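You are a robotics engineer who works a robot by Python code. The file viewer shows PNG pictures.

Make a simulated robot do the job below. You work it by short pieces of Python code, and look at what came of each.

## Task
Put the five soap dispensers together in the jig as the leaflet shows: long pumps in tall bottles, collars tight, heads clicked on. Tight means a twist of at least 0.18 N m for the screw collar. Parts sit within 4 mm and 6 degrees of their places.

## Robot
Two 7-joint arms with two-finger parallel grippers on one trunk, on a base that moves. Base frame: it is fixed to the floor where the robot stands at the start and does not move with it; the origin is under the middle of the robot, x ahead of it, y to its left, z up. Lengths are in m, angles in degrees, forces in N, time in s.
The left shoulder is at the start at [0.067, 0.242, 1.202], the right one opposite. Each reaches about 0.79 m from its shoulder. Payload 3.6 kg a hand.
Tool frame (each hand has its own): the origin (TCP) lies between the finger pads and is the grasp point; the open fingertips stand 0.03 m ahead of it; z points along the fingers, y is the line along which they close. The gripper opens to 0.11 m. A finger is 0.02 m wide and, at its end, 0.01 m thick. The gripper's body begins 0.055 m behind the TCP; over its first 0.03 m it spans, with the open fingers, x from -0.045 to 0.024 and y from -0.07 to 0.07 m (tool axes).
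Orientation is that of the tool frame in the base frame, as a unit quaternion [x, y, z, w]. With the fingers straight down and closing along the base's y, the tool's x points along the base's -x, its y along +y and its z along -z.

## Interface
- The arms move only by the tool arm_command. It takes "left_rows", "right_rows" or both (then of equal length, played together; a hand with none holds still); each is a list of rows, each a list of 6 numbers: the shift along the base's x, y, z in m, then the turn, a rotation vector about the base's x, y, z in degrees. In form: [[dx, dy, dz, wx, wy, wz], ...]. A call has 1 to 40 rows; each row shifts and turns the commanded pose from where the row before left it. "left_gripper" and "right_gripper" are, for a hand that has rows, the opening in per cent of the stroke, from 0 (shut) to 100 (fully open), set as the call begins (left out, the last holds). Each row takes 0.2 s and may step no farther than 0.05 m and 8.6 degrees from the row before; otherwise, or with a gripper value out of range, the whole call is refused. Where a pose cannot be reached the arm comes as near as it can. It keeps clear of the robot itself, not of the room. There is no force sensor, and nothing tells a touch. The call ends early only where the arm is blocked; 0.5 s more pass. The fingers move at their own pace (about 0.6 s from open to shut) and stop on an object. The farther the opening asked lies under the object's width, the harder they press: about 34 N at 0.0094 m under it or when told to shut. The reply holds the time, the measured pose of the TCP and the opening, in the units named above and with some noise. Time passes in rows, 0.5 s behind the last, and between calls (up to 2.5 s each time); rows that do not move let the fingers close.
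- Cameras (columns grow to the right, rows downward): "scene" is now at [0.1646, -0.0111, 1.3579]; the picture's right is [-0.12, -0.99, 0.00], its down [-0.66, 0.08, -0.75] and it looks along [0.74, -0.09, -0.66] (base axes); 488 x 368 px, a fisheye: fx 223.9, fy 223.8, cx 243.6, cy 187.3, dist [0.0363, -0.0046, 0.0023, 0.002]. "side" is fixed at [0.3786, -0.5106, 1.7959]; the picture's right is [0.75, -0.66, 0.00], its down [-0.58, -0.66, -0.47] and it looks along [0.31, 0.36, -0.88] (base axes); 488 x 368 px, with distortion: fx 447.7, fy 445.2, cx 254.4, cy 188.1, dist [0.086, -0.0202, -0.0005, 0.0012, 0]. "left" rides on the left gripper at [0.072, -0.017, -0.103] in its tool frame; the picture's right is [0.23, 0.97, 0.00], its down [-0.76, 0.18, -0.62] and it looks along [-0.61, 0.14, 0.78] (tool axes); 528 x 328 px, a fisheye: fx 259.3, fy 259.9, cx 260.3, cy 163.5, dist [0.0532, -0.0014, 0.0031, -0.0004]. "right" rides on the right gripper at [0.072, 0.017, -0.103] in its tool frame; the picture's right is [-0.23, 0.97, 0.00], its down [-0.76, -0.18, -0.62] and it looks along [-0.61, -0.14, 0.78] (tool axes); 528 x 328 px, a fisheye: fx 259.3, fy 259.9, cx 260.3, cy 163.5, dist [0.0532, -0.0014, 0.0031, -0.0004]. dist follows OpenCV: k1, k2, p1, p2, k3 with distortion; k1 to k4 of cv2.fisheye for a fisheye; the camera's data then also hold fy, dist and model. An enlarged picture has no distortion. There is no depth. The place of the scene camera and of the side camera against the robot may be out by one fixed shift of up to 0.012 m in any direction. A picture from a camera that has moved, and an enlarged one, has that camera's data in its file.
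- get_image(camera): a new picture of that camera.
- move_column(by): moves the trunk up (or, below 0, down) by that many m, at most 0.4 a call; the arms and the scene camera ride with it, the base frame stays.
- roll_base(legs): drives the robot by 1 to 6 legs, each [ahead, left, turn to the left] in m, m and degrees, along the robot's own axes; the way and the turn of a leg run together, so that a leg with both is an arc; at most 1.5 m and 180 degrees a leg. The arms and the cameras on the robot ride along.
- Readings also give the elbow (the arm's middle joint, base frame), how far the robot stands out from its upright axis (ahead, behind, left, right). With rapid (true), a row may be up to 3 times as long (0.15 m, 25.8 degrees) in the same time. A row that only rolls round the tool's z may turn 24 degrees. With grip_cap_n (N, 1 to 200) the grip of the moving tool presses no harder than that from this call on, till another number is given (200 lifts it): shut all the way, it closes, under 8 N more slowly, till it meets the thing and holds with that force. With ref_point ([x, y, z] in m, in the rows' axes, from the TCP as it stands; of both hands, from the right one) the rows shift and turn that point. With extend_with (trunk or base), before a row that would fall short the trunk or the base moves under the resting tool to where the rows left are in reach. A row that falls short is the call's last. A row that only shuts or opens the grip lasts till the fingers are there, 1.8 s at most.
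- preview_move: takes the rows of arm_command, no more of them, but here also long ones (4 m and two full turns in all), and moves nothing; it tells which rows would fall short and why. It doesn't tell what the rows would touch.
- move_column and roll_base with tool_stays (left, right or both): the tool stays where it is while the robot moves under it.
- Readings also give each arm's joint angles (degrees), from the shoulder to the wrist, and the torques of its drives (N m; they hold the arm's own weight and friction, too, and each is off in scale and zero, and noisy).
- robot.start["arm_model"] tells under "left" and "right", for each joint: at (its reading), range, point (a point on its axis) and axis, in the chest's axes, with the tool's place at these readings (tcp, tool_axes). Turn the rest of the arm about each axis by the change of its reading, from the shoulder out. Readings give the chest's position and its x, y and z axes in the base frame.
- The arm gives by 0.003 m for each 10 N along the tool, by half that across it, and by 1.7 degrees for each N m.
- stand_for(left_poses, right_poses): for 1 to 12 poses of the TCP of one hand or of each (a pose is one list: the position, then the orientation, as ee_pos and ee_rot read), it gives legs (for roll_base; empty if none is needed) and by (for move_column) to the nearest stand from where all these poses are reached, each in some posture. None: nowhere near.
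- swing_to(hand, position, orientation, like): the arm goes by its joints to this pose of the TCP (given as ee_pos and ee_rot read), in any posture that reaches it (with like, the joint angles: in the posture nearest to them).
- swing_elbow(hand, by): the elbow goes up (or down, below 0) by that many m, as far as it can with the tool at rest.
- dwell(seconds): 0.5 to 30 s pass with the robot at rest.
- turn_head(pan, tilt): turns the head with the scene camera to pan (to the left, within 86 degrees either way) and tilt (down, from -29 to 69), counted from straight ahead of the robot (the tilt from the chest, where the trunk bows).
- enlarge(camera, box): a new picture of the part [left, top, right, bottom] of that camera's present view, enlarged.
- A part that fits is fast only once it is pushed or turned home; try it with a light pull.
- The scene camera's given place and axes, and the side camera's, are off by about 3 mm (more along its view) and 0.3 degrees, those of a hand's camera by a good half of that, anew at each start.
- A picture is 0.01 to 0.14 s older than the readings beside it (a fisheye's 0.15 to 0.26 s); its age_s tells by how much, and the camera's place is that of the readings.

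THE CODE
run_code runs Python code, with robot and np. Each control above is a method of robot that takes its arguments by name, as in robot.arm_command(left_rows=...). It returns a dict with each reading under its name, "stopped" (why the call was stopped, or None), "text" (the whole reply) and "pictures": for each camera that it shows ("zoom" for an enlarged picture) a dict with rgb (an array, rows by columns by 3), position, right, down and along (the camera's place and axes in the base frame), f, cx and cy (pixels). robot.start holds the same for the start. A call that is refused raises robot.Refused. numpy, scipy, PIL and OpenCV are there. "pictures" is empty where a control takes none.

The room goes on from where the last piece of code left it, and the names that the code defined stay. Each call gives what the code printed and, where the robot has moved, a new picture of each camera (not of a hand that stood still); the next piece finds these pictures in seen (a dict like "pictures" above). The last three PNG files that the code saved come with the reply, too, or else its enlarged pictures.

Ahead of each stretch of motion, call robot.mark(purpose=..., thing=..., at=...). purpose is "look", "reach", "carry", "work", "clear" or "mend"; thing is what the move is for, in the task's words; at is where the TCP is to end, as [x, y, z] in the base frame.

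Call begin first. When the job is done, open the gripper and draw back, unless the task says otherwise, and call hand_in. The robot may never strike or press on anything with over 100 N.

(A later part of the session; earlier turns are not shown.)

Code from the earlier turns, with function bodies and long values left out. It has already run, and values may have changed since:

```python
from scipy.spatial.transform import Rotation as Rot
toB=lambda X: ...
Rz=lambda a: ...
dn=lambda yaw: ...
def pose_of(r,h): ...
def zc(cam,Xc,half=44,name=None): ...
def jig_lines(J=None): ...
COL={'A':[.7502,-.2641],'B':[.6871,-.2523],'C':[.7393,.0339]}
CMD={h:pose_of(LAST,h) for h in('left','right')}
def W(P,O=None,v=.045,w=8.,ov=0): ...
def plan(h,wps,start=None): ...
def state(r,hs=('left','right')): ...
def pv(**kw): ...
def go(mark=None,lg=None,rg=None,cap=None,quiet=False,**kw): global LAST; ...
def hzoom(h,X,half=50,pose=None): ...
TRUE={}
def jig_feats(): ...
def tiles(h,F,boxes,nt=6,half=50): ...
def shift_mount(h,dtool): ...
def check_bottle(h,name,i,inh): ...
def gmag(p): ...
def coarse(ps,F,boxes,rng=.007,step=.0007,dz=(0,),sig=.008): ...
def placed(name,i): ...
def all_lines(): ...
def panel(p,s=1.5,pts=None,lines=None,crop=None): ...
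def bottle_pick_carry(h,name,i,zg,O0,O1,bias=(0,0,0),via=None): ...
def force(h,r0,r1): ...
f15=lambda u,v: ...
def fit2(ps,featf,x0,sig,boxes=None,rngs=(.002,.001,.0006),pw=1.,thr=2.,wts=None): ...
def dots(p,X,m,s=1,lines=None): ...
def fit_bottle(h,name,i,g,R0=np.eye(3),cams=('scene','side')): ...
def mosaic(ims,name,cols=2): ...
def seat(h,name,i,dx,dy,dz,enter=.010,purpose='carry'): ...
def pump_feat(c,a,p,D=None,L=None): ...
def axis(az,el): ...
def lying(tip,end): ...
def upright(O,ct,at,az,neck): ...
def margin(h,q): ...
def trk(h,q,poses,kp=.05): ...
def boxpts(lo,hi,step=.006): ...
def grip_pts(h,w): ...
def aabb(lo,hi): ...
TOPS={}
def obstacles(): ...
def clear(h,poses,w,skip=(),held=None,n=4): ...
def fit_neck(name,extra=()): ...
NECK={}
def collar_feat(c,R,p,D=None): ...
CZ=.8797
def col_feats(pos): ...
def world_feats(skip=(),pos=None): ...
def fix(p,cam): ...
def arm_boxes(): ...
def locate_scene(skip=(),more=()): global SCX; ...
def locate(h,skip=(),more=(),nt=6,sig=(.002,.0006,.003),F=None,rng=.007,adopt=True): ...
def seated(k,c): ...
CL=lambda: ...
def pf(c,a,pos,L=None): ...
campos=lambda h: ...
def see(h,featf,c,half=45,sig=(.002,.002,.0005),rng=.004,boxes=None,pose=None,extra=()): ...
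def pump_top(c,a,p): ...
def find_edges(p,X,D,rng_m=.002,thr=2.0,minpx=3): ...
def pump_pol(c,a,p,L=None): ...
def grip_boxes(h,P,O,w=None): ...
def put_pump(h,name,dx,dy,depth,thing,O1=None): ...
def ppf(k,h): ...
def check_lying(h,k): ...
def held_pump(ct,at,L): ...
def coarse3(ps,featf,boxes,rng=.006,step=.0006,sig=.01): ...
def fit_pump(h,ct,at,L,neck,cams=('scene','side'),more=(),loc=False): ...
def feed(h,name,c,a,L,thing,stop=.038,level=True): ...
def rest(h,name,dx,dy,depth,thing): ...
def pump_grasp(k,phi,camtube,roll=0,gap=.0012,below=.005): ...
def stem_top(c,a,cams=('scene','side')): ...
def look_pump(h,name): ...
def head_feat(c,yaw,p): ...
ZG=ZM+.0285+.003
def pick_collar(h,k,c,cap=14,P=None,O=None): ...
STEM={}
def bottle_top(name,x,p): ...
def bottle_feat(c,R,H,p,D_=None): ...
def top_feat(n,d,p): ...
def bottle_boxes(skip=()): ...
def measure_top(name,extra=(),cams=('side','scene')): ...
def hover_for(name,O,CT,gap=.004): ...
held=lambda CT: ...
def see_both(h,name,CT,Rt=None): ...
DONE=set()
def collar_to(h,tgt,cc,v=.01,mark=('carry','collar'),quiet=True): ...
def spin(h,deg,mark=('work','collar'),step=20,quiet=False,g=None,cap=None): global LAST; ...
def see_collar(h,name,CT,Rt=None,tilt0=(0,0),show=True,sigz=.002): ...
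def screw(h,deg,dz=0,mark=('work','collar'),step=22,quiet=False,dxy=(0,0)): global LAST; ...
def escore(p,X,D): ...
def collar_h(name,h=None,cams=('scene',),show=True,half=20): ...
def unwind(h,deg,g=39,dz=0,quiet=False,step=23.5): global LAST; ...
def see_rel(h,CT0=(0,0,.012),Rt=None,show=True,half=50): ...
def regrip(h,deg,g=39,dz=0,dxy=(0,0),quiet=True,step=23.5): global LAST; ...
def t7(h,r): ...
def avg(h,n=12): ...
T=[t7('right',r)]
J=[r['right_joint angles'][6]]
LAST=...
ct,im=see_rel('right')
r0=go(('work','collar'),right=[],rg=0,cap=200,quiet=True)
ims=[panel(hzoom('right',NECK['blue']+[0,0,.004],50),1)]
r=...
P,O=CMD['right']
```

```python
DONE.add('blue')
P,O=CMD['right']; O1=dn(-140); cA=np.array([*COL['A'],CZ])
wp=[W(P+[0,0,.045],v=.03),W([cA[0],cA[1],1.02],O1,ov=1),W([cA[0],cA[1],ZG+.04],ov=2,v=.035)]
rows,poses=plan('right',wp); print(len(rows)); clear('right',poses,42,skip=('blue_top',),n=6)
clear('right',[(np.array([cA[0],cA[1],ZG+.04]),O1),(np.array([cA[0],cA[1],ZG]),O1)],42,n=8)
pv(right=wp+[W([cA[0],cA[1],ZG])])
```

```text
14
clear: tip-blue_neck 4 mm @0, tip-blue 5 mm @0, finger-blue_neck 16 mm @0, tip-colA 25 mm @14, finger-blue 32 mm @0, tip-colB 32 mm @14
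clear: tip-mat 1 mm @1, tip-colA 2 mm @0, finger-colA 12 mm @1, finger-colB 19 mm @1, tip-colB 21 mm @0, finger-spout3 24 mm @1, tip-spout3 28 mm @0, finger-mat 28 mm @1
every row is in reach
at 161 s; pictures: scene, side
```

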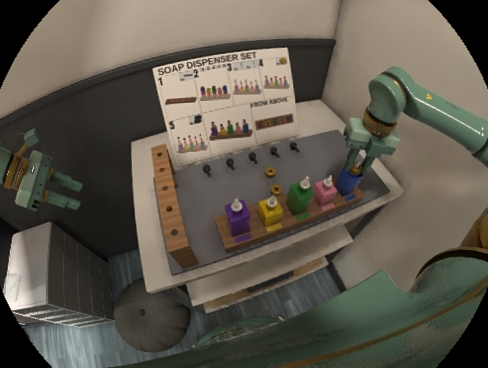

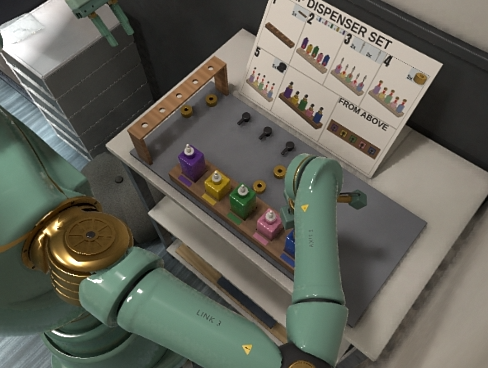

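```python
clear('right',poses,42,n=4)
go(('clear','collar'),rg=42,right=[],quiet=True)
go(('reach','collar'),right=wp)
ps=locate('right',sig=(.002,.002,.003))
dx,im=see('right',lambda x,p:collar_feat(cA+x,np.eye(3),p),cA,half=45,pose=TRUE['right'])
collar_h('blue',None,cams=('scene','side'),show=False)
mosaic([im,panel(zc('scene',NECK['blue'],24),1,lines=jig_lines()),panel(zc('side',NECK['blue'],24),1,lines=jig_lines())]+[panel(q,1,lines=jig_lines()) for q in ps[:3]],'m',3)
```

```text
clear: tip-blue_top 3 mm @3, tip-blue_neck 4 mm @0, tip-blue 5 mm @0, finger-blue_top 12 mm @0
rows 14 t 164.9 chest z 1.2099
right P [ 0.7504 -0.2671  0.9356] dP mm [-1.  -2.2  0.1] dR [-0.4  0.5  0.5] grip 0.0421 
   q [80.3, 45.3, -80.9, 96.5, -136.7, 107.7, -24.9] tau [15.4, 1.22, 7.23, 1.56, -0.09, -0.09, 0.04] elbow [ 0.543 -0.466  1.142]
right true-cmd mm [ 1.1 -0.3  2. ] deg [-0.49  0.3   0.36] {'n': 44, 'med': 1.14, 'inl': 0.75} | reading-true [-2.1 -1.9 -1.9] | cam-true [-2.2 -0.8 -3.2]
seen shift mm [0. 0. 0.] [(38, 1.0)]
scene bottle [-0.4  0.7  0.2] [(20, 0.43)] collar top over neck mm 4.25 score 5.6 1.9
side bottle [4.5 1.4 0. ] [(11, 2.88)] collar top over neck mm 7.5 score 0.6 0.5
at 165 s; pictures: scene, right, side, m.png
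```

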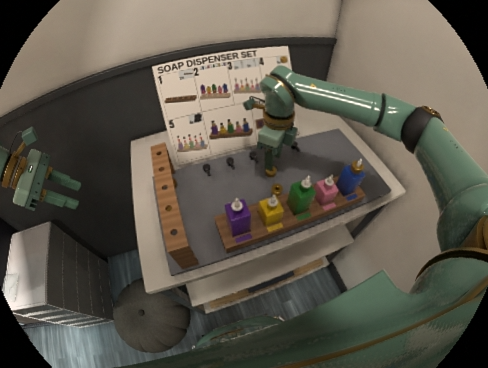

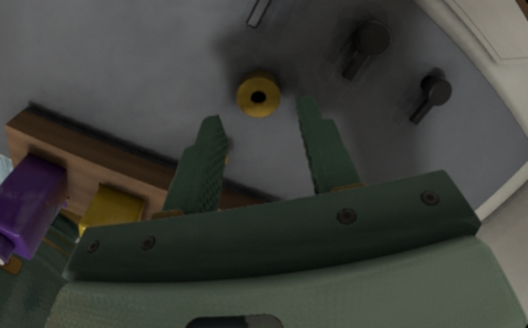

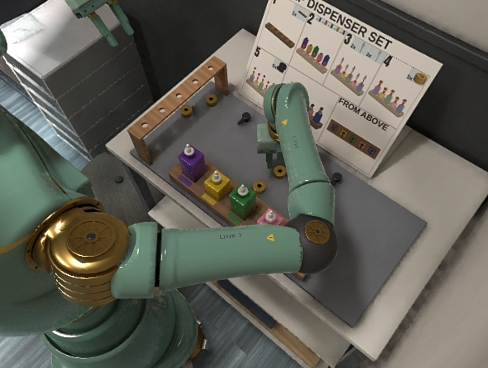

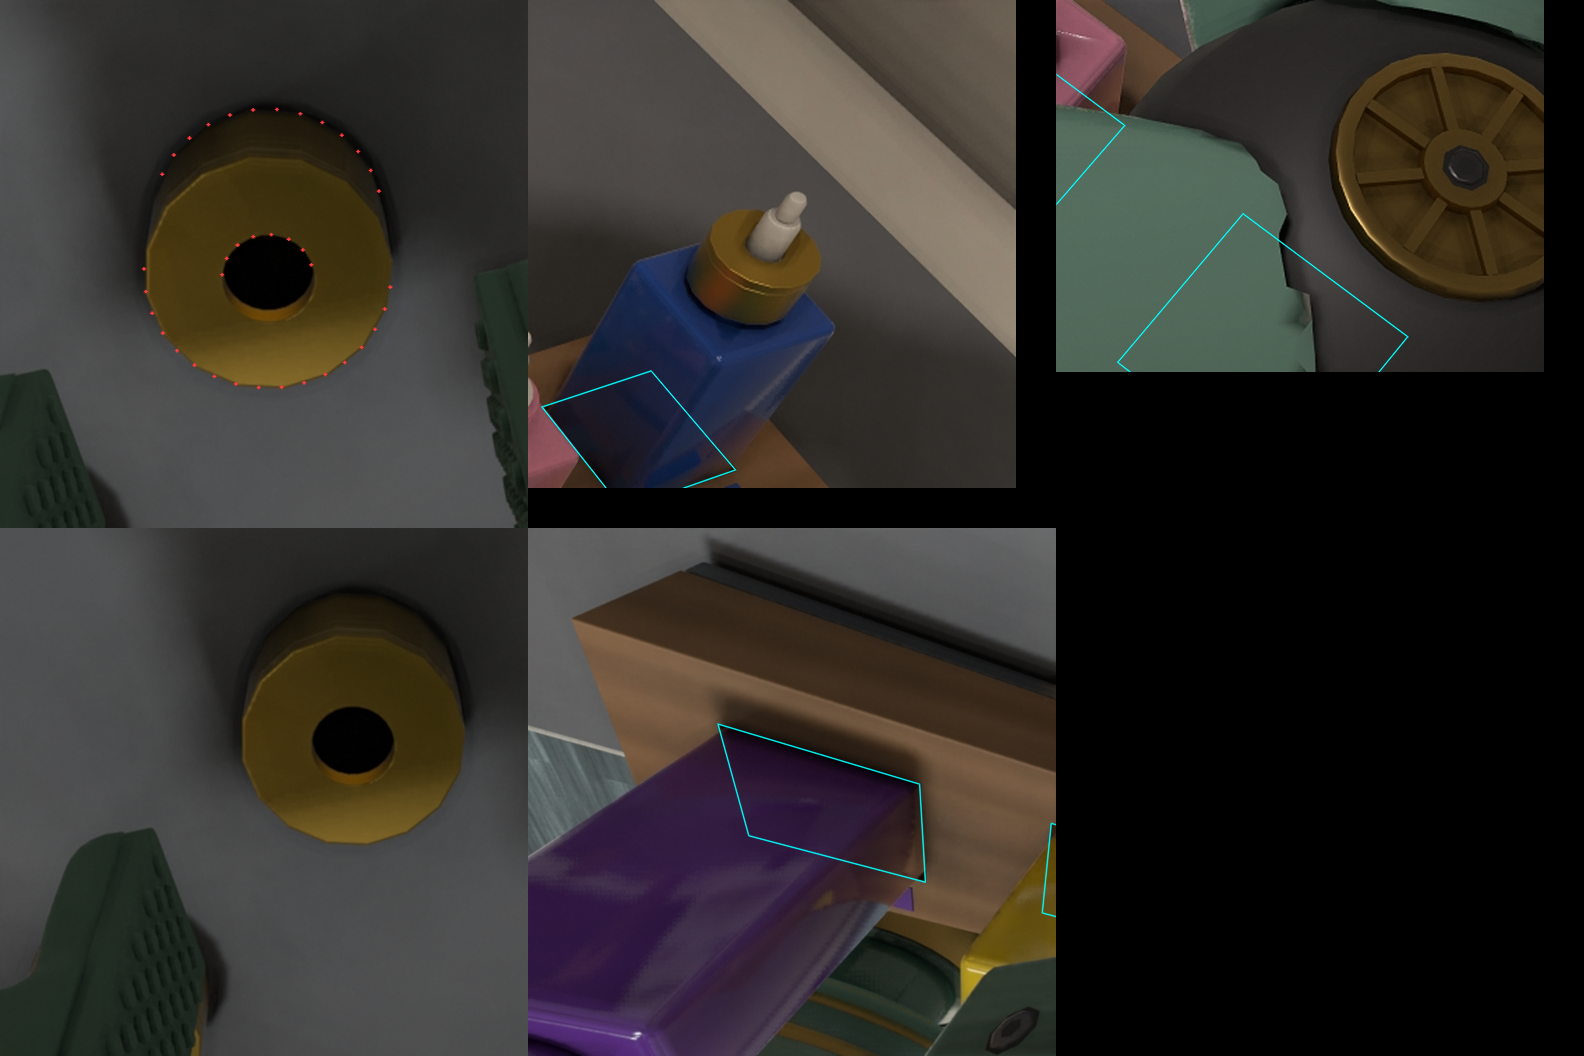

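```python
CMD['right'][0][2]=.9365
dx,im=pick_collar('right','A',cA)
state(LAST,['right'])
ct,im2=see_rel('right',(0,0,.0155))
mosaic([im,im2],'m',2)
```

```text
seen shift mm [ 0.4  0.1 -0.5] [(38, 0.95)]
collar in tool [0.0003 0.0002 0.0163]
right P [ 0.7496 -0.2675  0.895 ] dP mm [-1.8 -2.6 -0.5] dR [-0.3  0.4  0.5] grip 0.0421 
   q [75.6, 44.2, -81.4, 94.3, -138.0, 102.6, -23.3] tau [15.09, 1.02, 6.88, 1.81, -0.07, -0.09, -0.05] elbow [ 0.538 -0.461  1.123]
seen shift mm [ 0.2 -0.  -1.3] [(38, 0.39)]
collar in tool mm [ 0.1  0.1 16.8]
at 166 s; pictures: scene, right, side, m.png
```

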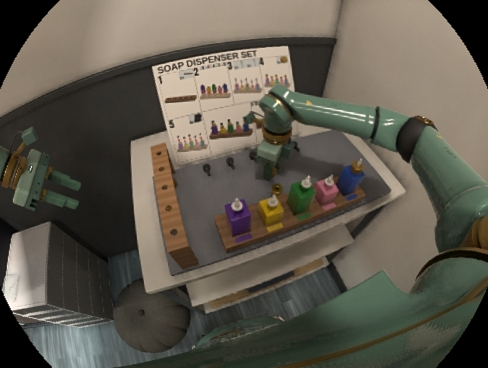

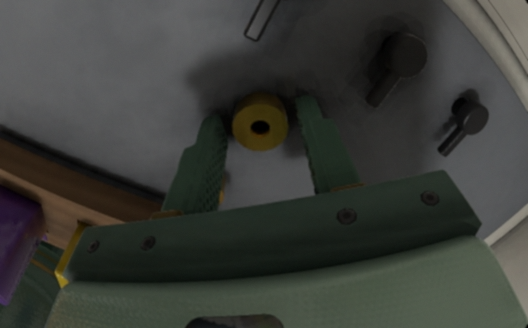

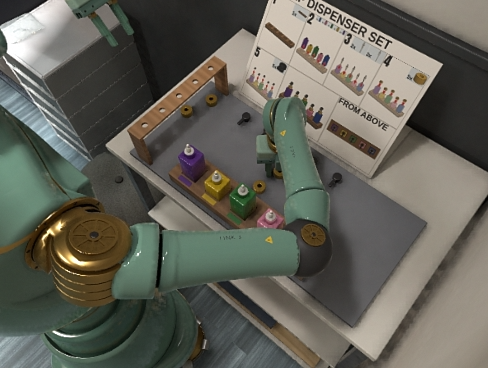

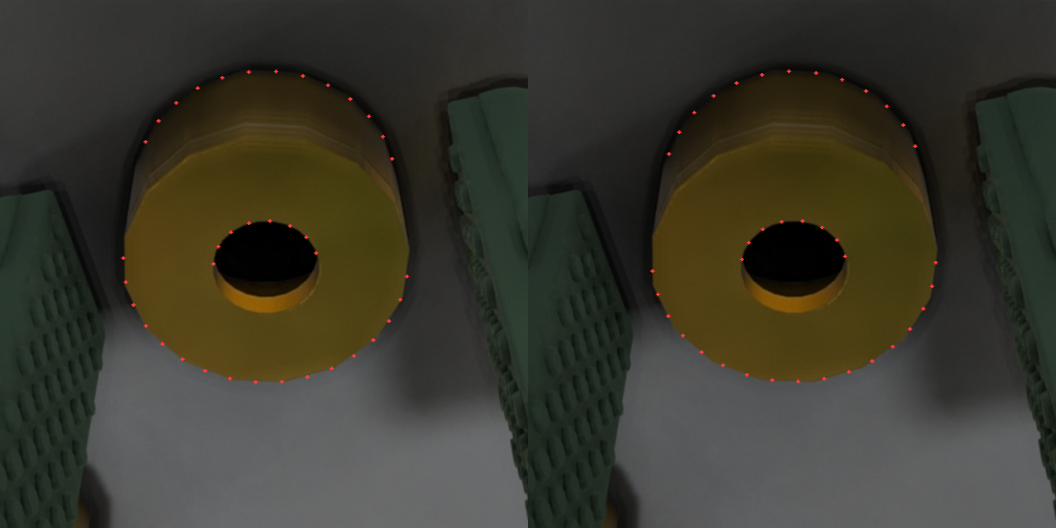

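```python
P,O=CMD['right']
go(('reach','collar'),quiet=True,right=[W(P-[0,0,.002],v=.01)])
r=go(rg=0,cap=22,right=[],quiet=True); print(r['right_grip_width'])
COL.pop('A'); CT=np.array([0.0001,0,.0148]); CMD['right'][0][2]=CZ+.0148
P,O=CMD['right']; H_=hover_for('pink',O,CT,gap=.005)+[-.0008,0,0]
wp=[W([P[0],P[1],1.035],v=.04),W([H_[0],H_[1],1.04],ov=3,v=.04),W(H_,ov=1,v=.02)]
rows,poses=plan('right',wp); print(len(rows)); m=clear('right',poses[1:],30,held=held(CT),n=6)
assert m>.002
go(('carry','collar'),right=wp)
CT,cc=see_both('right','pink',CT)
```

```text
0.0292
10
clear: held-pink_top 8 mm @9, tip-pink_top 9 mm @9, held-mat 10 mm @0, tip-mat 11 mm @0, tip-colB 25 mm @0, finger-colB 28 mm @0
rows 10 t 170.3 chest z 1.2099
right P [ 0.6123 -0.3431  1.0147] dP mm [-1.6 -0.3 -1.2] dR [-0.3  0.   0.4] grip 0.0292 
   q [86.0, 75.0, -77.9, 129.9, -129.0, 113.8, -24.0] tau [9.42, 1.39, 6.63, 0.91, -0.08, -0.13, 0.0] elbow [ 0.422 -0.56   1.194]
right true-cmd mm [0.2 0.4 1. ] deg [-0.13  0.02  0.32] {'n': 457, 'med': 0.74, 'inl': 0.8} | reading-true [-1.8 -0.7 -2.2] | cam-true [-1.   0.1 -2.7]
seen shift mm [-0.5 -0.2  0.9] [(33, 0.66)]
collar in tool [-0.0005 -0.0002  0.0139] | collar-stem mm [-1.2  0.1 47.4] collar-neck [-0.1  1.4 47.4]
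at 170 s; pictures: scene, right, side, m.png
```

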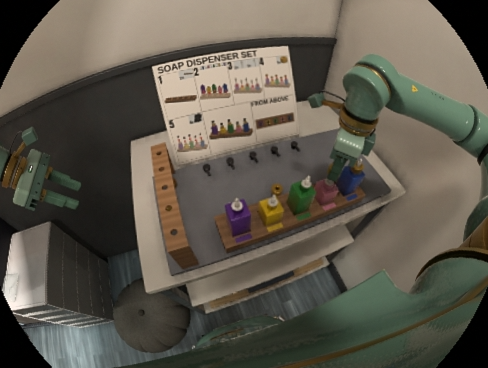

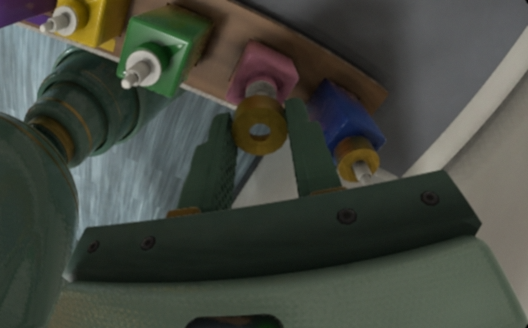

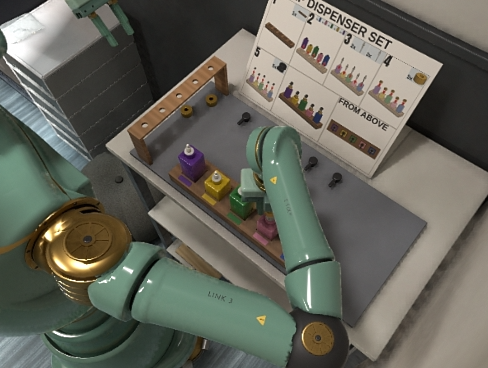

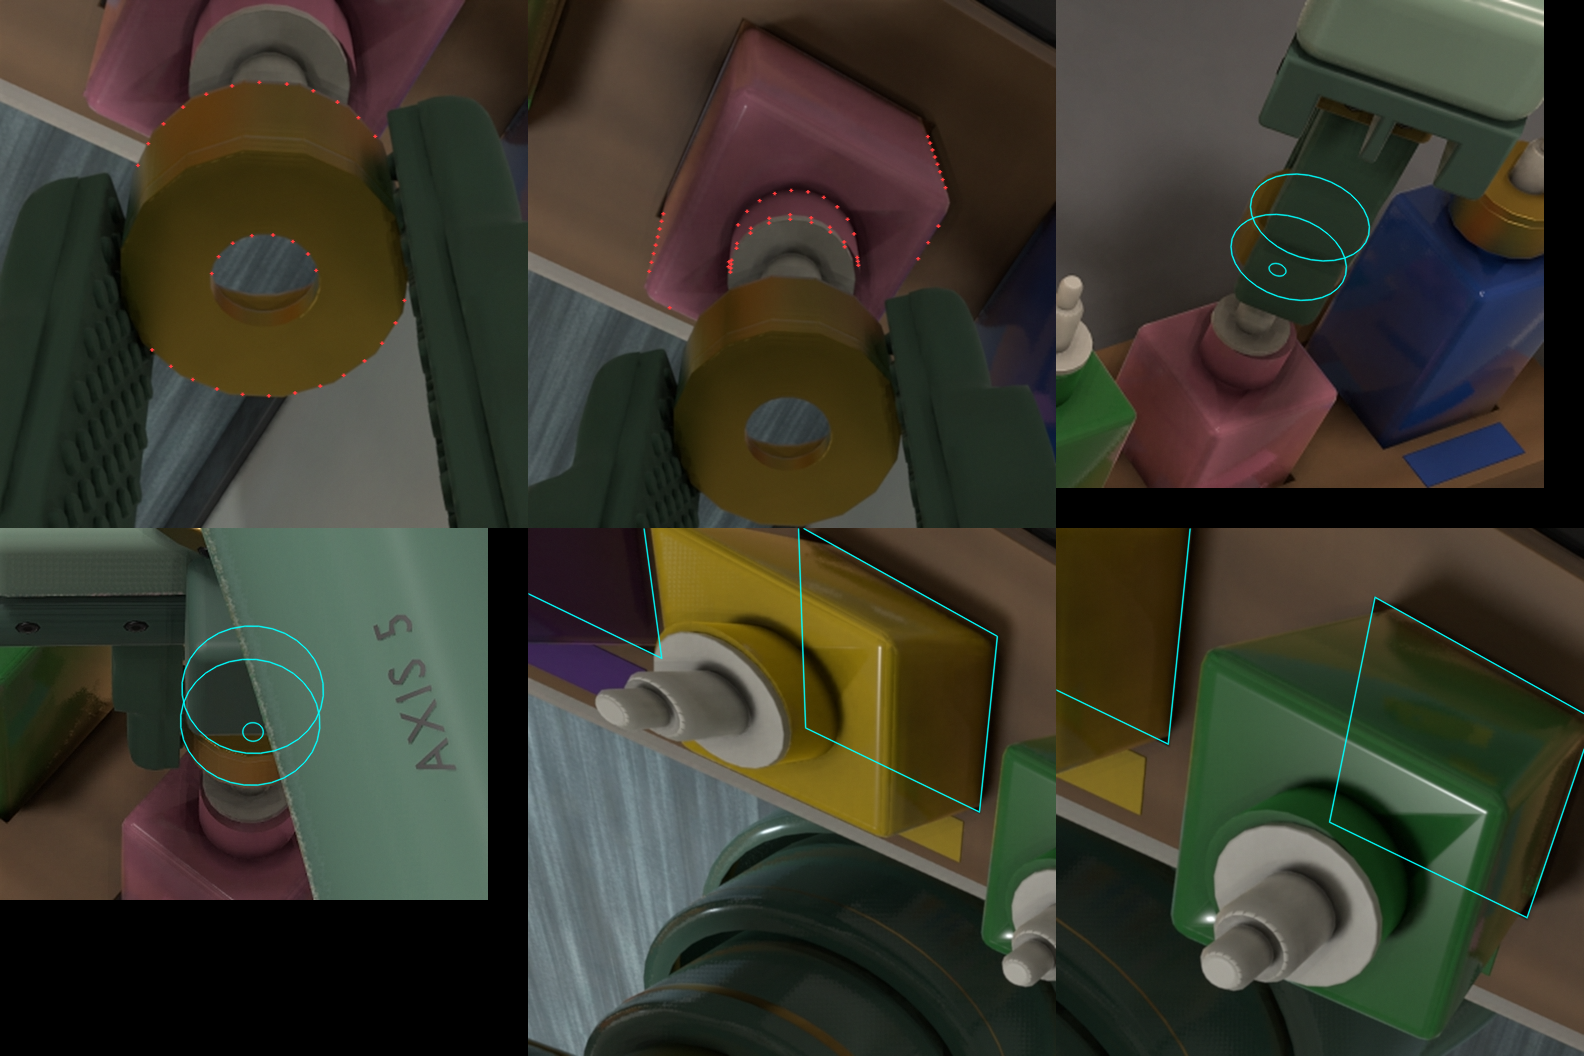

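```python
tgt=NECK['pink']+.55*(STEM['pink']-NECK['pink'])+[0,0,.019]; print(STEM['pink']-NECK['pink'])
r0=LAST
r=collar_to('right',tgt,cc,v=.012,quiet=False); print(force('right',r0,r))
CT,cc=see_both('right','pink',CT)
```

```text
[0.0011 0.0013 0.    ]
rows 4 t 171.6 chest z 1.2099
right P [ 0.6114 -0.345   0.9858] dP mm [-3.4 -1.9 -2.7] dR [-0.3  0.   0.4] grip 0.0292 
   q [81.9, 75.2, -79.3, 129.5, -130.6, 108.7, -21.8] tau [9.07, 2.08, 6.05, 1.26, -0.18, -0.12, -0.04] elbow [ 0.415 -0.56   1.185]
[-0.   0.7  1.5]
right true-cmd mm [-1.4 -1.2 -2.5] deg [-0.17  0.05  0.25] {'n': 523, 'med': 0.74, 'inl': 0.75} | reading-true [-2.  -0.7 -0.2] | cam-true [-1.6 -1.5 -0. ]
seen shift mm [-0.2 -0.1 -0.2] [(33, 0.43)]
collar in tool [-0.0006 -0.0002  0.0141] | collar-stem mm [-2.  -1.8 16.4] collar-neck [-1.  -0.5 16.4]
at 172 s; pictures: scene, right, side, m.png
```

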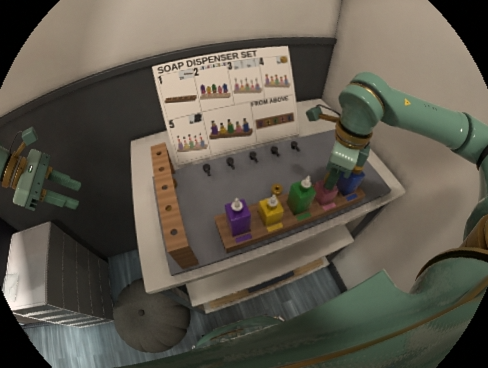

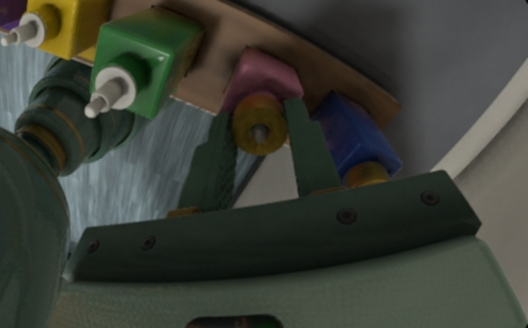

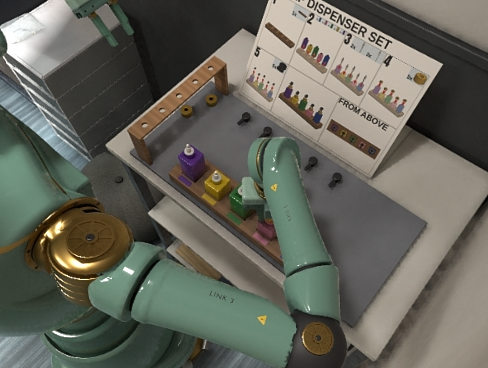

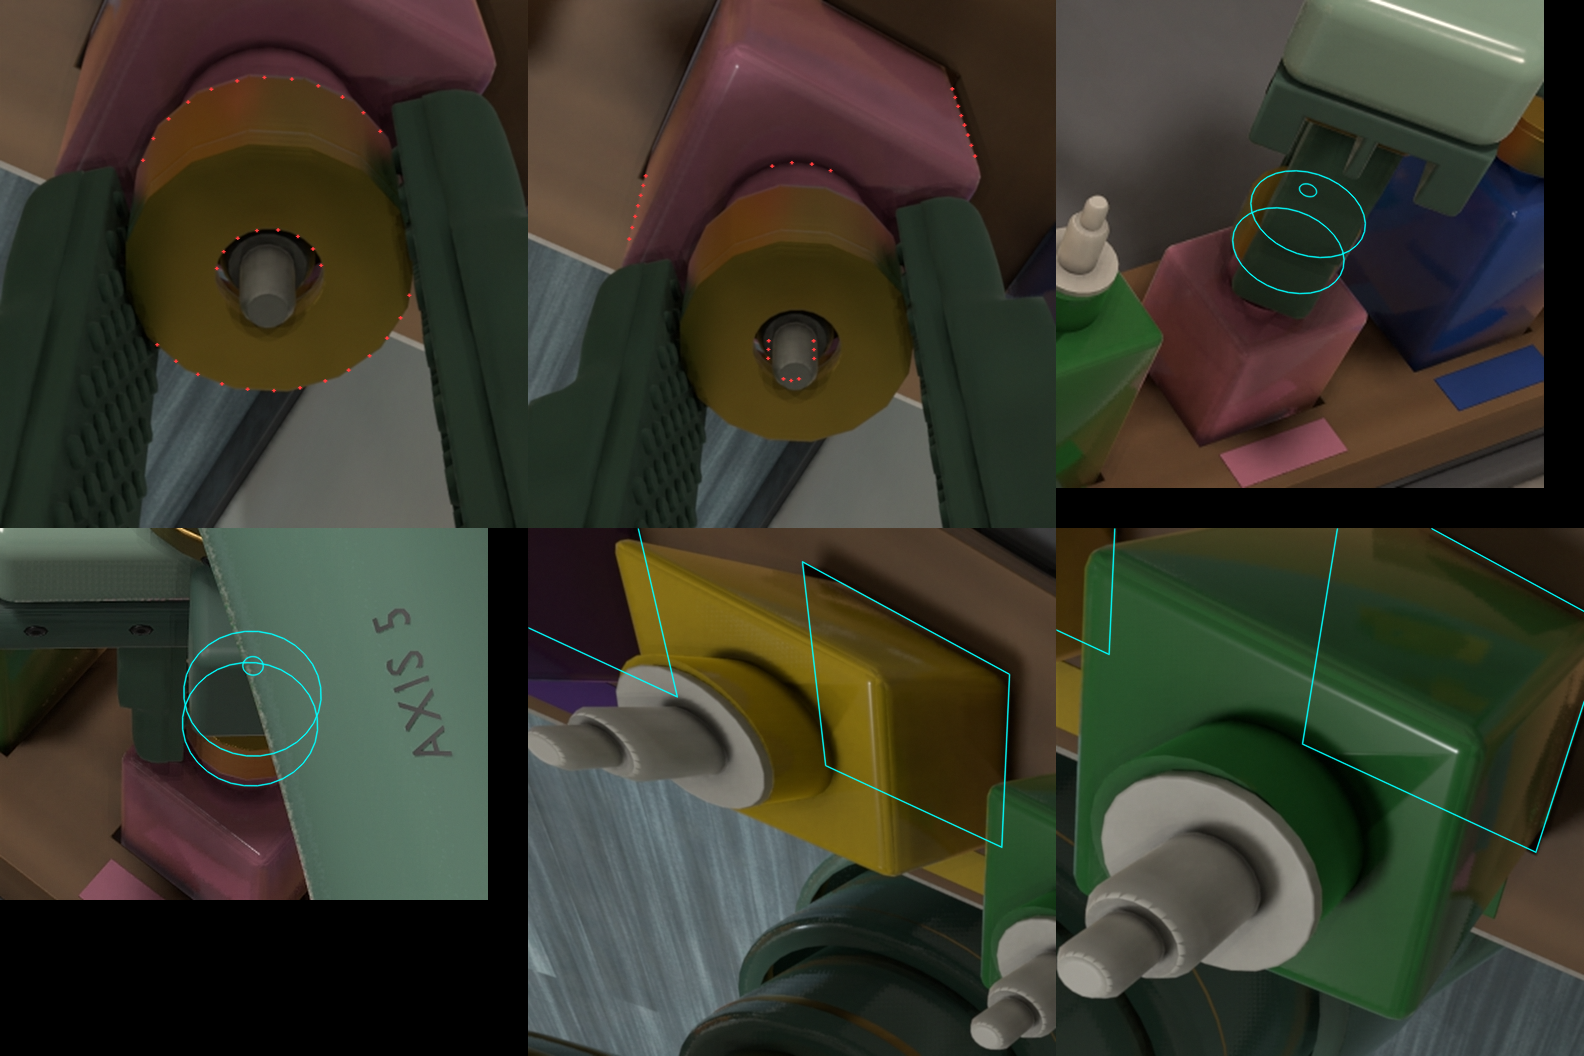

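```python
r0=LAST; P,O=CMD['right']
r=go(('carry','collar'),right=[W(P+[.0005,.0003,-.0065],v=.004)]); print(force('right',r0,r))
ct,im=see_rel('right',CT)
collar_h('pink','right')
```

```text
rows 2 t 172.3 chest z 1.21
right P [ 0.6116 -0.3443  0.9797] dP mm [-2.3 -0.3  0.2] dR [-0.3  0.   0.4] grip 0.0292 
   q [81.0, 75.0, -79.7, 129.5, -131.2, 107.6, -21.2] tau [8.54, 1.41, 5.31, 0.55, -0.14, -0.01, -0.1] elbow [ 0.419 -0.56   1.182]
[0.4 0.4 2.3]
seen shift mm [0.7 0.4 0.9] [(35, 0.31)]
collar in tool mm [ 0.1 -0.1 13.2]
scene bottle [ 0.  -0.1  0.4] [(19, 0.63)] collar top over neck mm 10.25 score 6.0 4.0
at 172 s; pictures: scene, right, side, m.png
```

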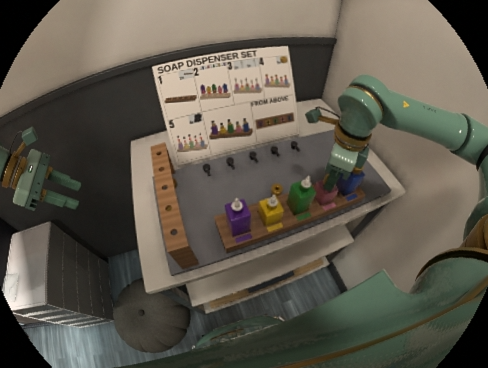

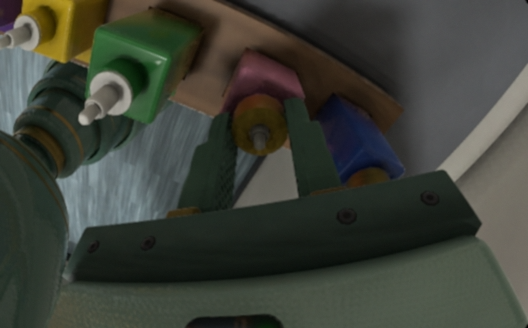

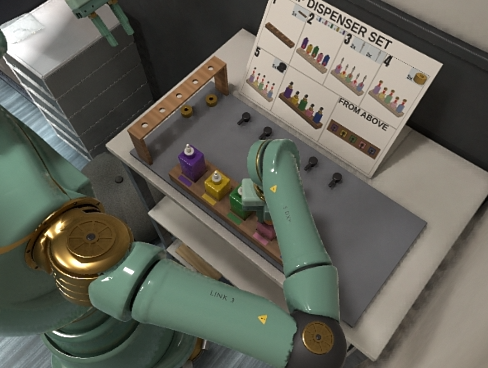

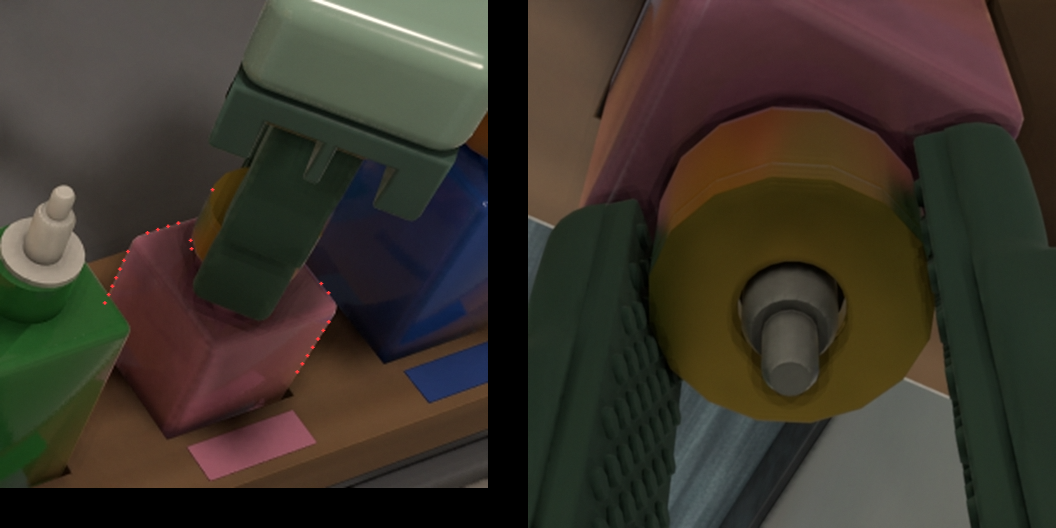

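```python
r0=LAST
r=screw('right',-176,dz=-.003,step=24); print(force('right',r0,r))
ct,im=see_rel('right',CT)
collar_h('pink','right')
```

```text
t 174.4
right P [ 0.6126 -0.344   0.9787] dP mm [-1.3 -0.   2.2] dR [ 0.2 -0.2  0.5] grip 0.0292 
   q [65.1, 73.8, -61.1, 129.8, -136.0, 114.1, 150.8] tau [7.79, 3.61, 5.31, 0.94, 0.22, 0.06, 0.06] elbow [ 0.415 -0.558  1.154]
[ 1.3 -0.6 -0.4]
seen shift mm [0. 0. 0.] [(33, 0.75)]
collar in tool mm [-0.6 -0.2 14.1]
scene bottle [-0.4 -0.2  0.3] [(18, 0.8)] collar top over neck mm 6.75 score 6.0 4.7
at 174 s; pictures: scene, right, side, m.png
```

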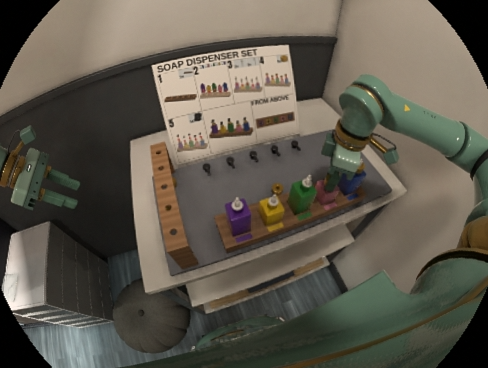

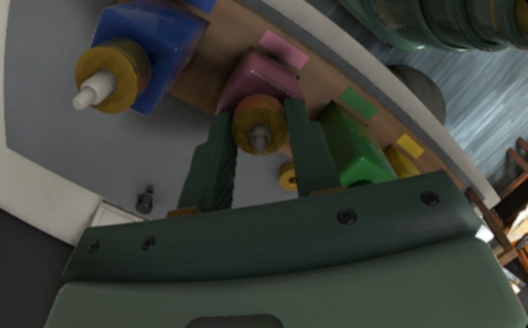

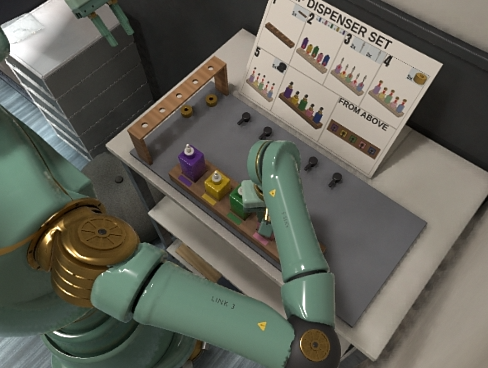

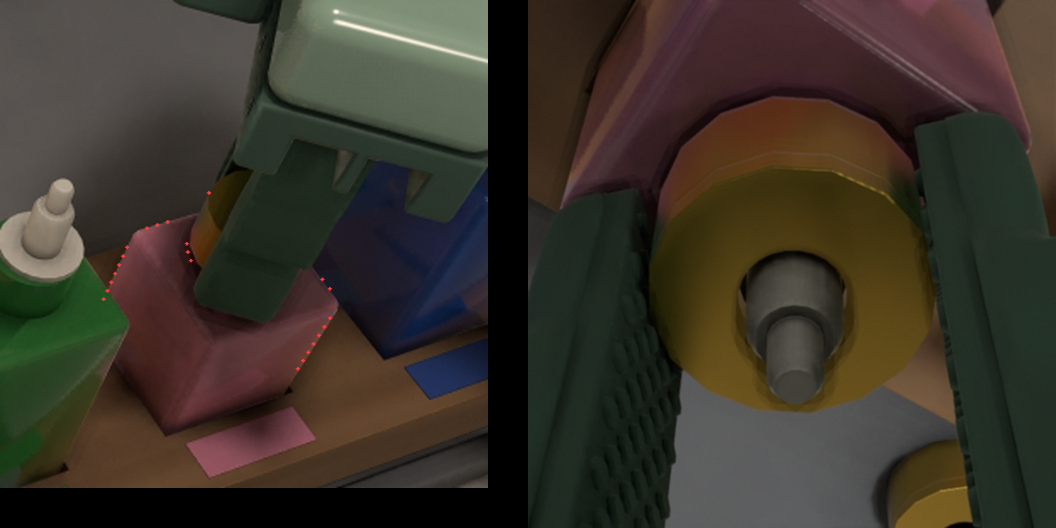

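```python
def centre_grip(h,ct,cap=22,thr=.0009,zt=None):
    P,O=CMD[h]; d=O@np.array([ct[0]+.0003,ct[1],0]); d[2]=0
    if np.linalg.norm(d)<thr: d*=0
    if zt is not None: d[2]=-(ct[2]-zt) if abs(ct[2]-zt)>.0007 else 0
    g={'right':'rg','left':'lg'}[h]
    if d.any(): go(('reach','collar'),quiet=True,**{h:[W(P+d,v=.01)]})
    r=go(('work','collar'),cap=cap,quiet=True,**{h:[],g:0}); print('shift',np.round(d*1000,1),'gripped w',r[h+'_grip_width'],'tau',t7(h,r)); return r
r=regrip('right',300,quiet=False)
ct,im=see_rel('right',CT)
collar_h('pink','right')
```

```text
t 178.0
right P [ 0.6124 -0.3467  0.9777] dP mm [-1.5 -2.7  1.2] dR [ 0.2 -0.3  0.8] grip 0.0394 
   q [91.2, 75.7, -91.1, 129.9, -128.1, 102.7, -142.9] tau [10.13, 0.74, 6.47, 0.74, 0.0, 0.09, -0.02] elbow [ 0.415 -0.559  1.192]
seen shift mm [ 0.3 -0.4  3.1] [(38, 0.67)]
collar in tool mm [-1.  -0.6 11. ]
scene bottle [-0.9  0.2  0.5] [(15, 0.46)] collar top over neck mm 10.5 score 5.9 3.1
at 178 s; pictures: scene, right, side, m.png
```

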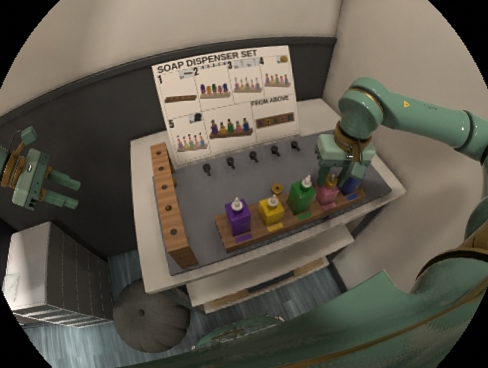

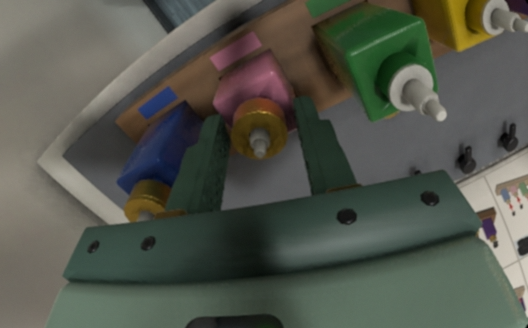

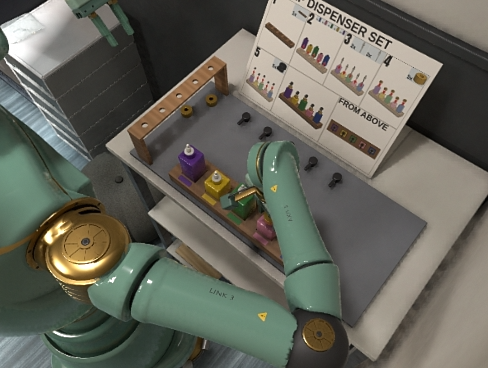

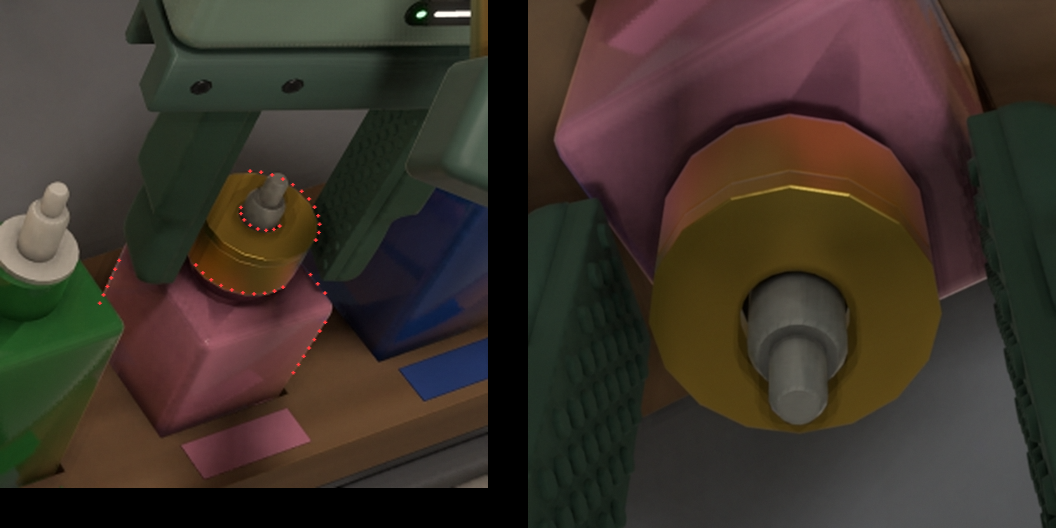

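```python
r0=centre_grip('right',ct,cap=22,zt=.0125)
r=screw('right',-296,dz=-.0022,step=24); print(force('right',r0,r))
ct,im=see_rel('right',(0,0,.0125))
r=regrip('right',296,dz=.0005,quiet=False)
ct,im=see_rel('right',(0,0,.0125))
collar_h('pink','right')
```

```text
shift [ 0.  -0.   1.5] gripped w 0.0292 tau -0.05
t 182.3
right P [ 0.6125 -0.3444  0.9764] dP mm [-1.4 -0.4  0.6] dR [0.7 0.1 0.4] grip 0.0292 
   q [63.2, 73.7, -59.9, 129.2, -135.9, 113.7, 146.3] tau [9.69, 5.5, 6.34, 0.89, -0.24, -0.03, -0.08] elbow [ 0.412 -0.557  1.154]
[-0.2  3.3 -0.6]
seen shift mm [0.1 0.  0.1] [(34, 0.85)]
collar in tool mm [-0.1 -0.1 12.4]
t 186.1
right P [ 0.6127 -0.3453  0.9762] dP mm [-1.2 -1.3 -0.1] dR [ 0.3 -0.3  0.6] grip 0.039 
   q [88.3, 75.5, -88.6, 129.3, -128.6, 103.0, -143.4] tau [9.66, 0.04, 6.34, 0.44, -0.01, 0.11, 0.02] elbow [ 0.418 -0.561  1.192]
seen shift mm [ 0.6 -0.7 -0.6] [(37, 0.76)]
collar in tool mm [-0.8 -0.5 13.1]
scene bottle [-0.6  0.3  0.7] [(14, 0.35)] collar top over neck mm 6.75 score 5.6 2.9
at 186 s; pictures: scene, side, m.png
```

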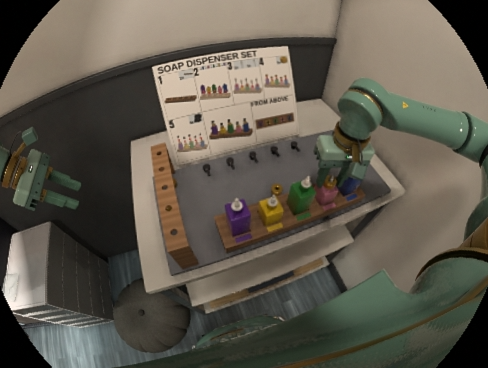

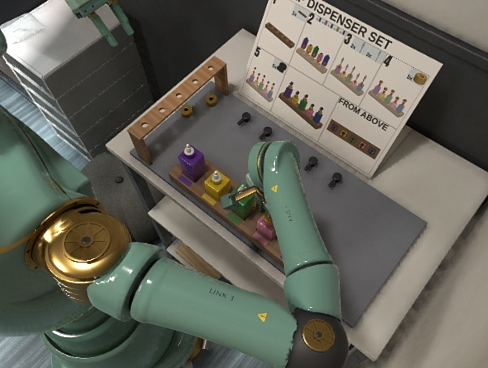

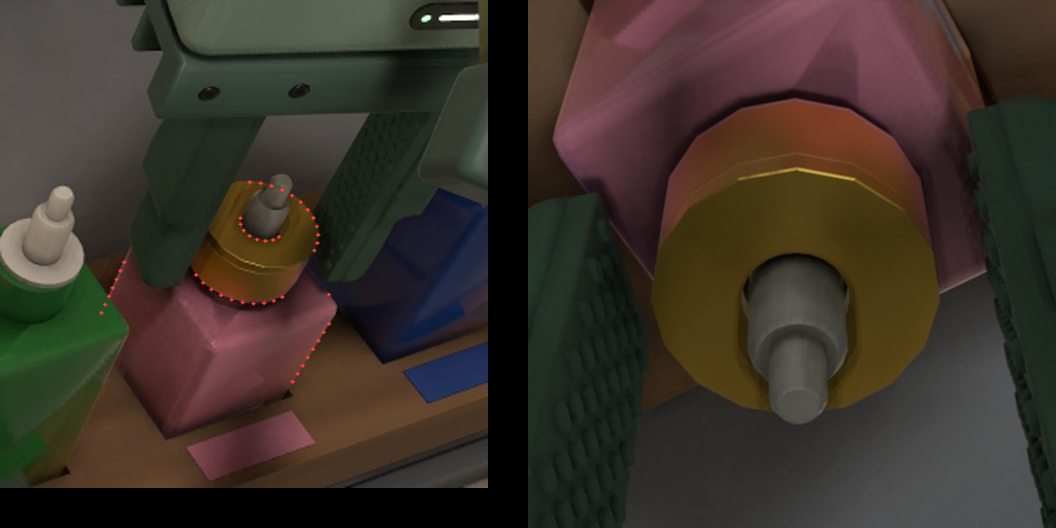

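```python
def yawerr(h,r): return round(float(Rot.from_matrix(pose_of(r,h)[1]@CMD[h][1].T).as_rotvec(degrees=True)[2]),1)
def home(h,first,dz=-.0018,stepd=20,nmax=6,stop=.17,jmax=160):
    out=[]
    r=screw(h,-first,dz=dz,step=24,quiet=True)
    for k in range(nmax+1):
        j=r[h+'_joint angles'][6]; T=t7(h,r); print('t',r['t'],'j7',j,'tau',T,'w',r[h+'_grip_width'],'lag',yawerr(h,r))
        if abs(T-T0[h])>stop or k==nmax or abs(j)+stepd>jmax and j*SG[h]>0: break
        r=screw(h,-stepd,step=24,quiet=True)
    return r
T0={'right':-.04,'left':-.1}; SG={'right':1,'left':-1}
r0=centre_grip('right',ct,cap=24,zt=.013)
r=home('right',195)
ct,im=see_rel('right',(0,0,.0125))
collar_h('pink','right')
```

```text
shift [ 0. -0.  0.] gripped w 0.0293 tau 0.01
t 189.4 j7 48.5 tau -0.06 w 0.0293 lag 0.2
t 190.0 j7 68.2 tau -0.04 w 0.0293 lag 0.2
t 190.7 j7 87.5 tau -0.07 w 0.0293 lag 0.5
t 191.6 j7 106.8 tau 0.09 w 0.0293 lag 0.4
t 192.4 j7 127.2 tau 0.2 w 0.0294 lag 0.4
seen shift mm [-0.1 -0.3 -0.9] [(33, 0.66)]
collar in tool mm [ 0.3 -0.  13.4]
scene bottle [-0.5 -0.7  1.1] [(18, 0.44)] collar top over neck mm 3.75 score 5.9 2.2
at 192 s; pictures: scene, right, side, m.png
```

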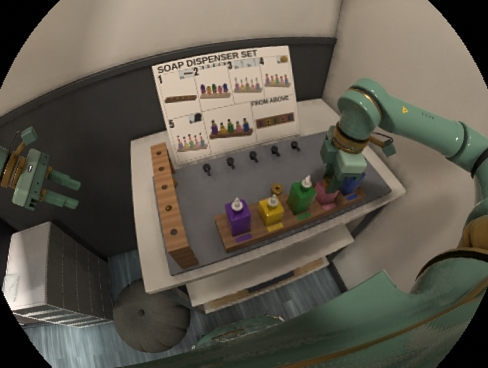

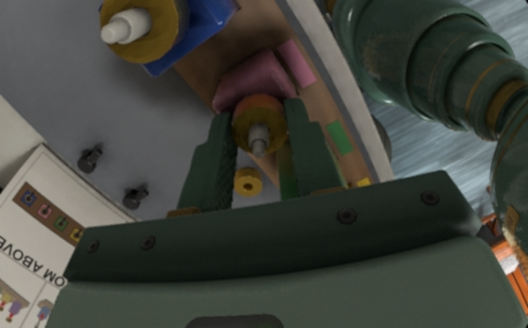

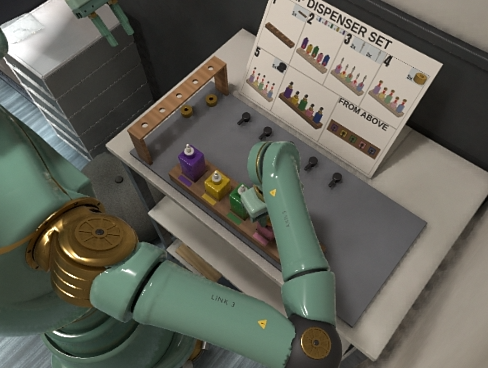

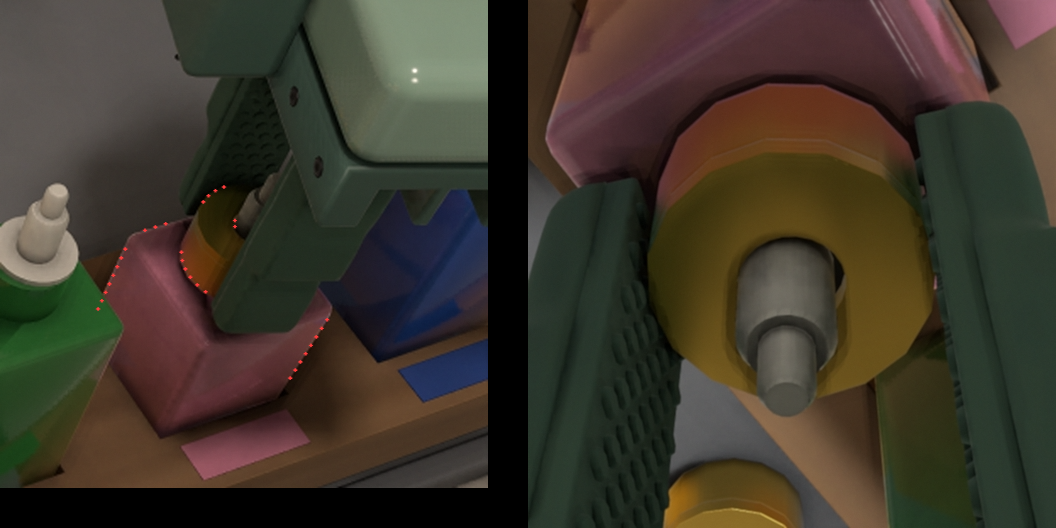

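```python
def final(h,deg=9):
    global LAST
    robot.mark(purpose='work',thing='collar',at=[float(x) for x in toB(CMD[h][0])])
    r=robot.arm_command(**{h+'_rows':[[0.]*6,[0,0,0,0,0,-deg]],h+'_gripper':0,'grip_cap_n':200}); LAST=r
    CMD[h]=(CMD[h][0],Rz(-deg)@CMD[h][1])
    print('t',r['t'],'j7',r[h+'_joint angles'][6],'tau',t7(h,r),'w',r[h+'_grip_width'],'lag',yawerr(h,r),r['stopped']); return r
r=final('right',9)
mosaic([panel(hzoom('right',NECK['pink']+[0,0,.004],50),1)],'m')
```

```text
t 193.2 j7 135.0 tau 0.52 w 0.0287 lag 1.4 None
at 193 s; pictures: scene, right, side, m.png
```

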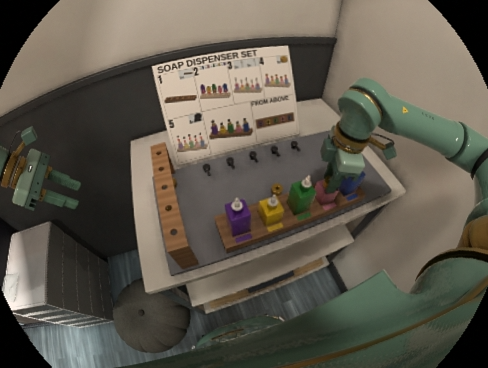

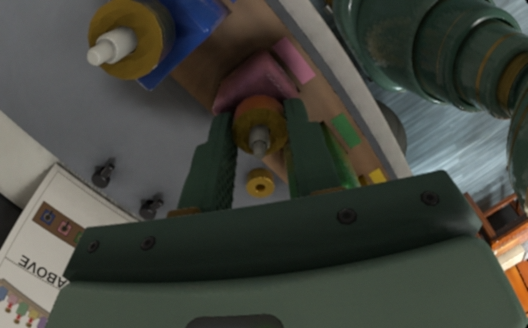

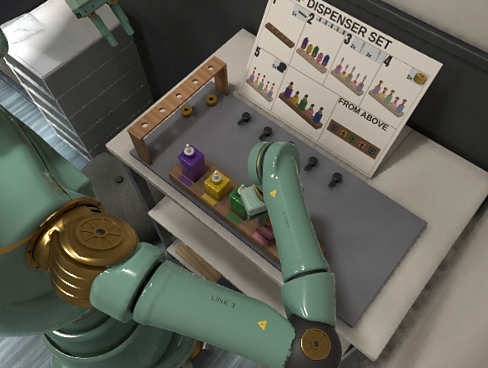

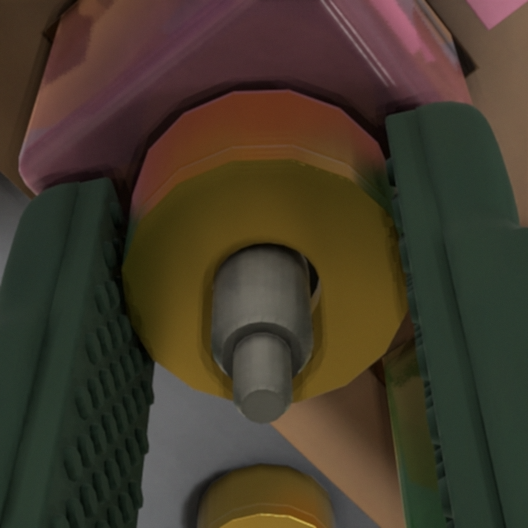

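```python
DONE.add('pink')
cB=np.array([*COL['B'],CZ])
for yaw in (-195,-180,-170,-160):
    print(yaw,end=' '); clear('right',[(np.array([cB[0],cB[1],1.04]),dn(yaw)),(np.array([cB[0],cB[1],.96]),dn(yaw)),(np.array([cB[0],cB[1],ZG]),dn(yaw))],40,skip=('mat','colB'),n=5)
P,O=CMD['right']; O1=dn(-180)
wp=[W([P[0],P[1],1.045],v=.035),W([cB[0]+.004,cB[1],1.045],O1,ov=1),W([cB[0],cB[1],ZG+.04],ov=2,v=.035)]
rows,poses=plan('right',wp); print(len(rows)); clear('right',poses[1:],42,n=6)
pv(right=wp+[W([cB[0],cB[1],ZG])])
```

```text
-195 clear: bump-green 3 mm @2, finger-jig 13 mm @2, bump-green_neck 13 mm @1, tip-jig 16 mm @1, house-green 16 mm @2
-180 clear: bump-green 8 mm @2, bump-green_neck 18 mm @1, bump-yellow 21 mm @2, finger-jig 22 mm @2, tip-jig 24 mm @1
-170 clear: bump-green 7 mm @2, finger-jig 15 mm @2, bump-green_neck 18 mm @1, tip-jig 19 mm @1, bump-green_top 25 mm @1
-160 clear: bump-green 4 mm @2, finger-jig 10 mm @2, tip-jig 14 mm @1, bump-green_neck 16 mm @1, rail-yellow 18 mm @2
23
clear: tip-pink_neck 6 mm @0, tip-pink 14 mm @0, finger-pink_top 14 mm @0, tip-pink_top 14 mm @0, bump-green_neck 20 mm @22, bump-green_top 24 mm @22
every row is in reach
at 193 s; pictures: scene, side
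```

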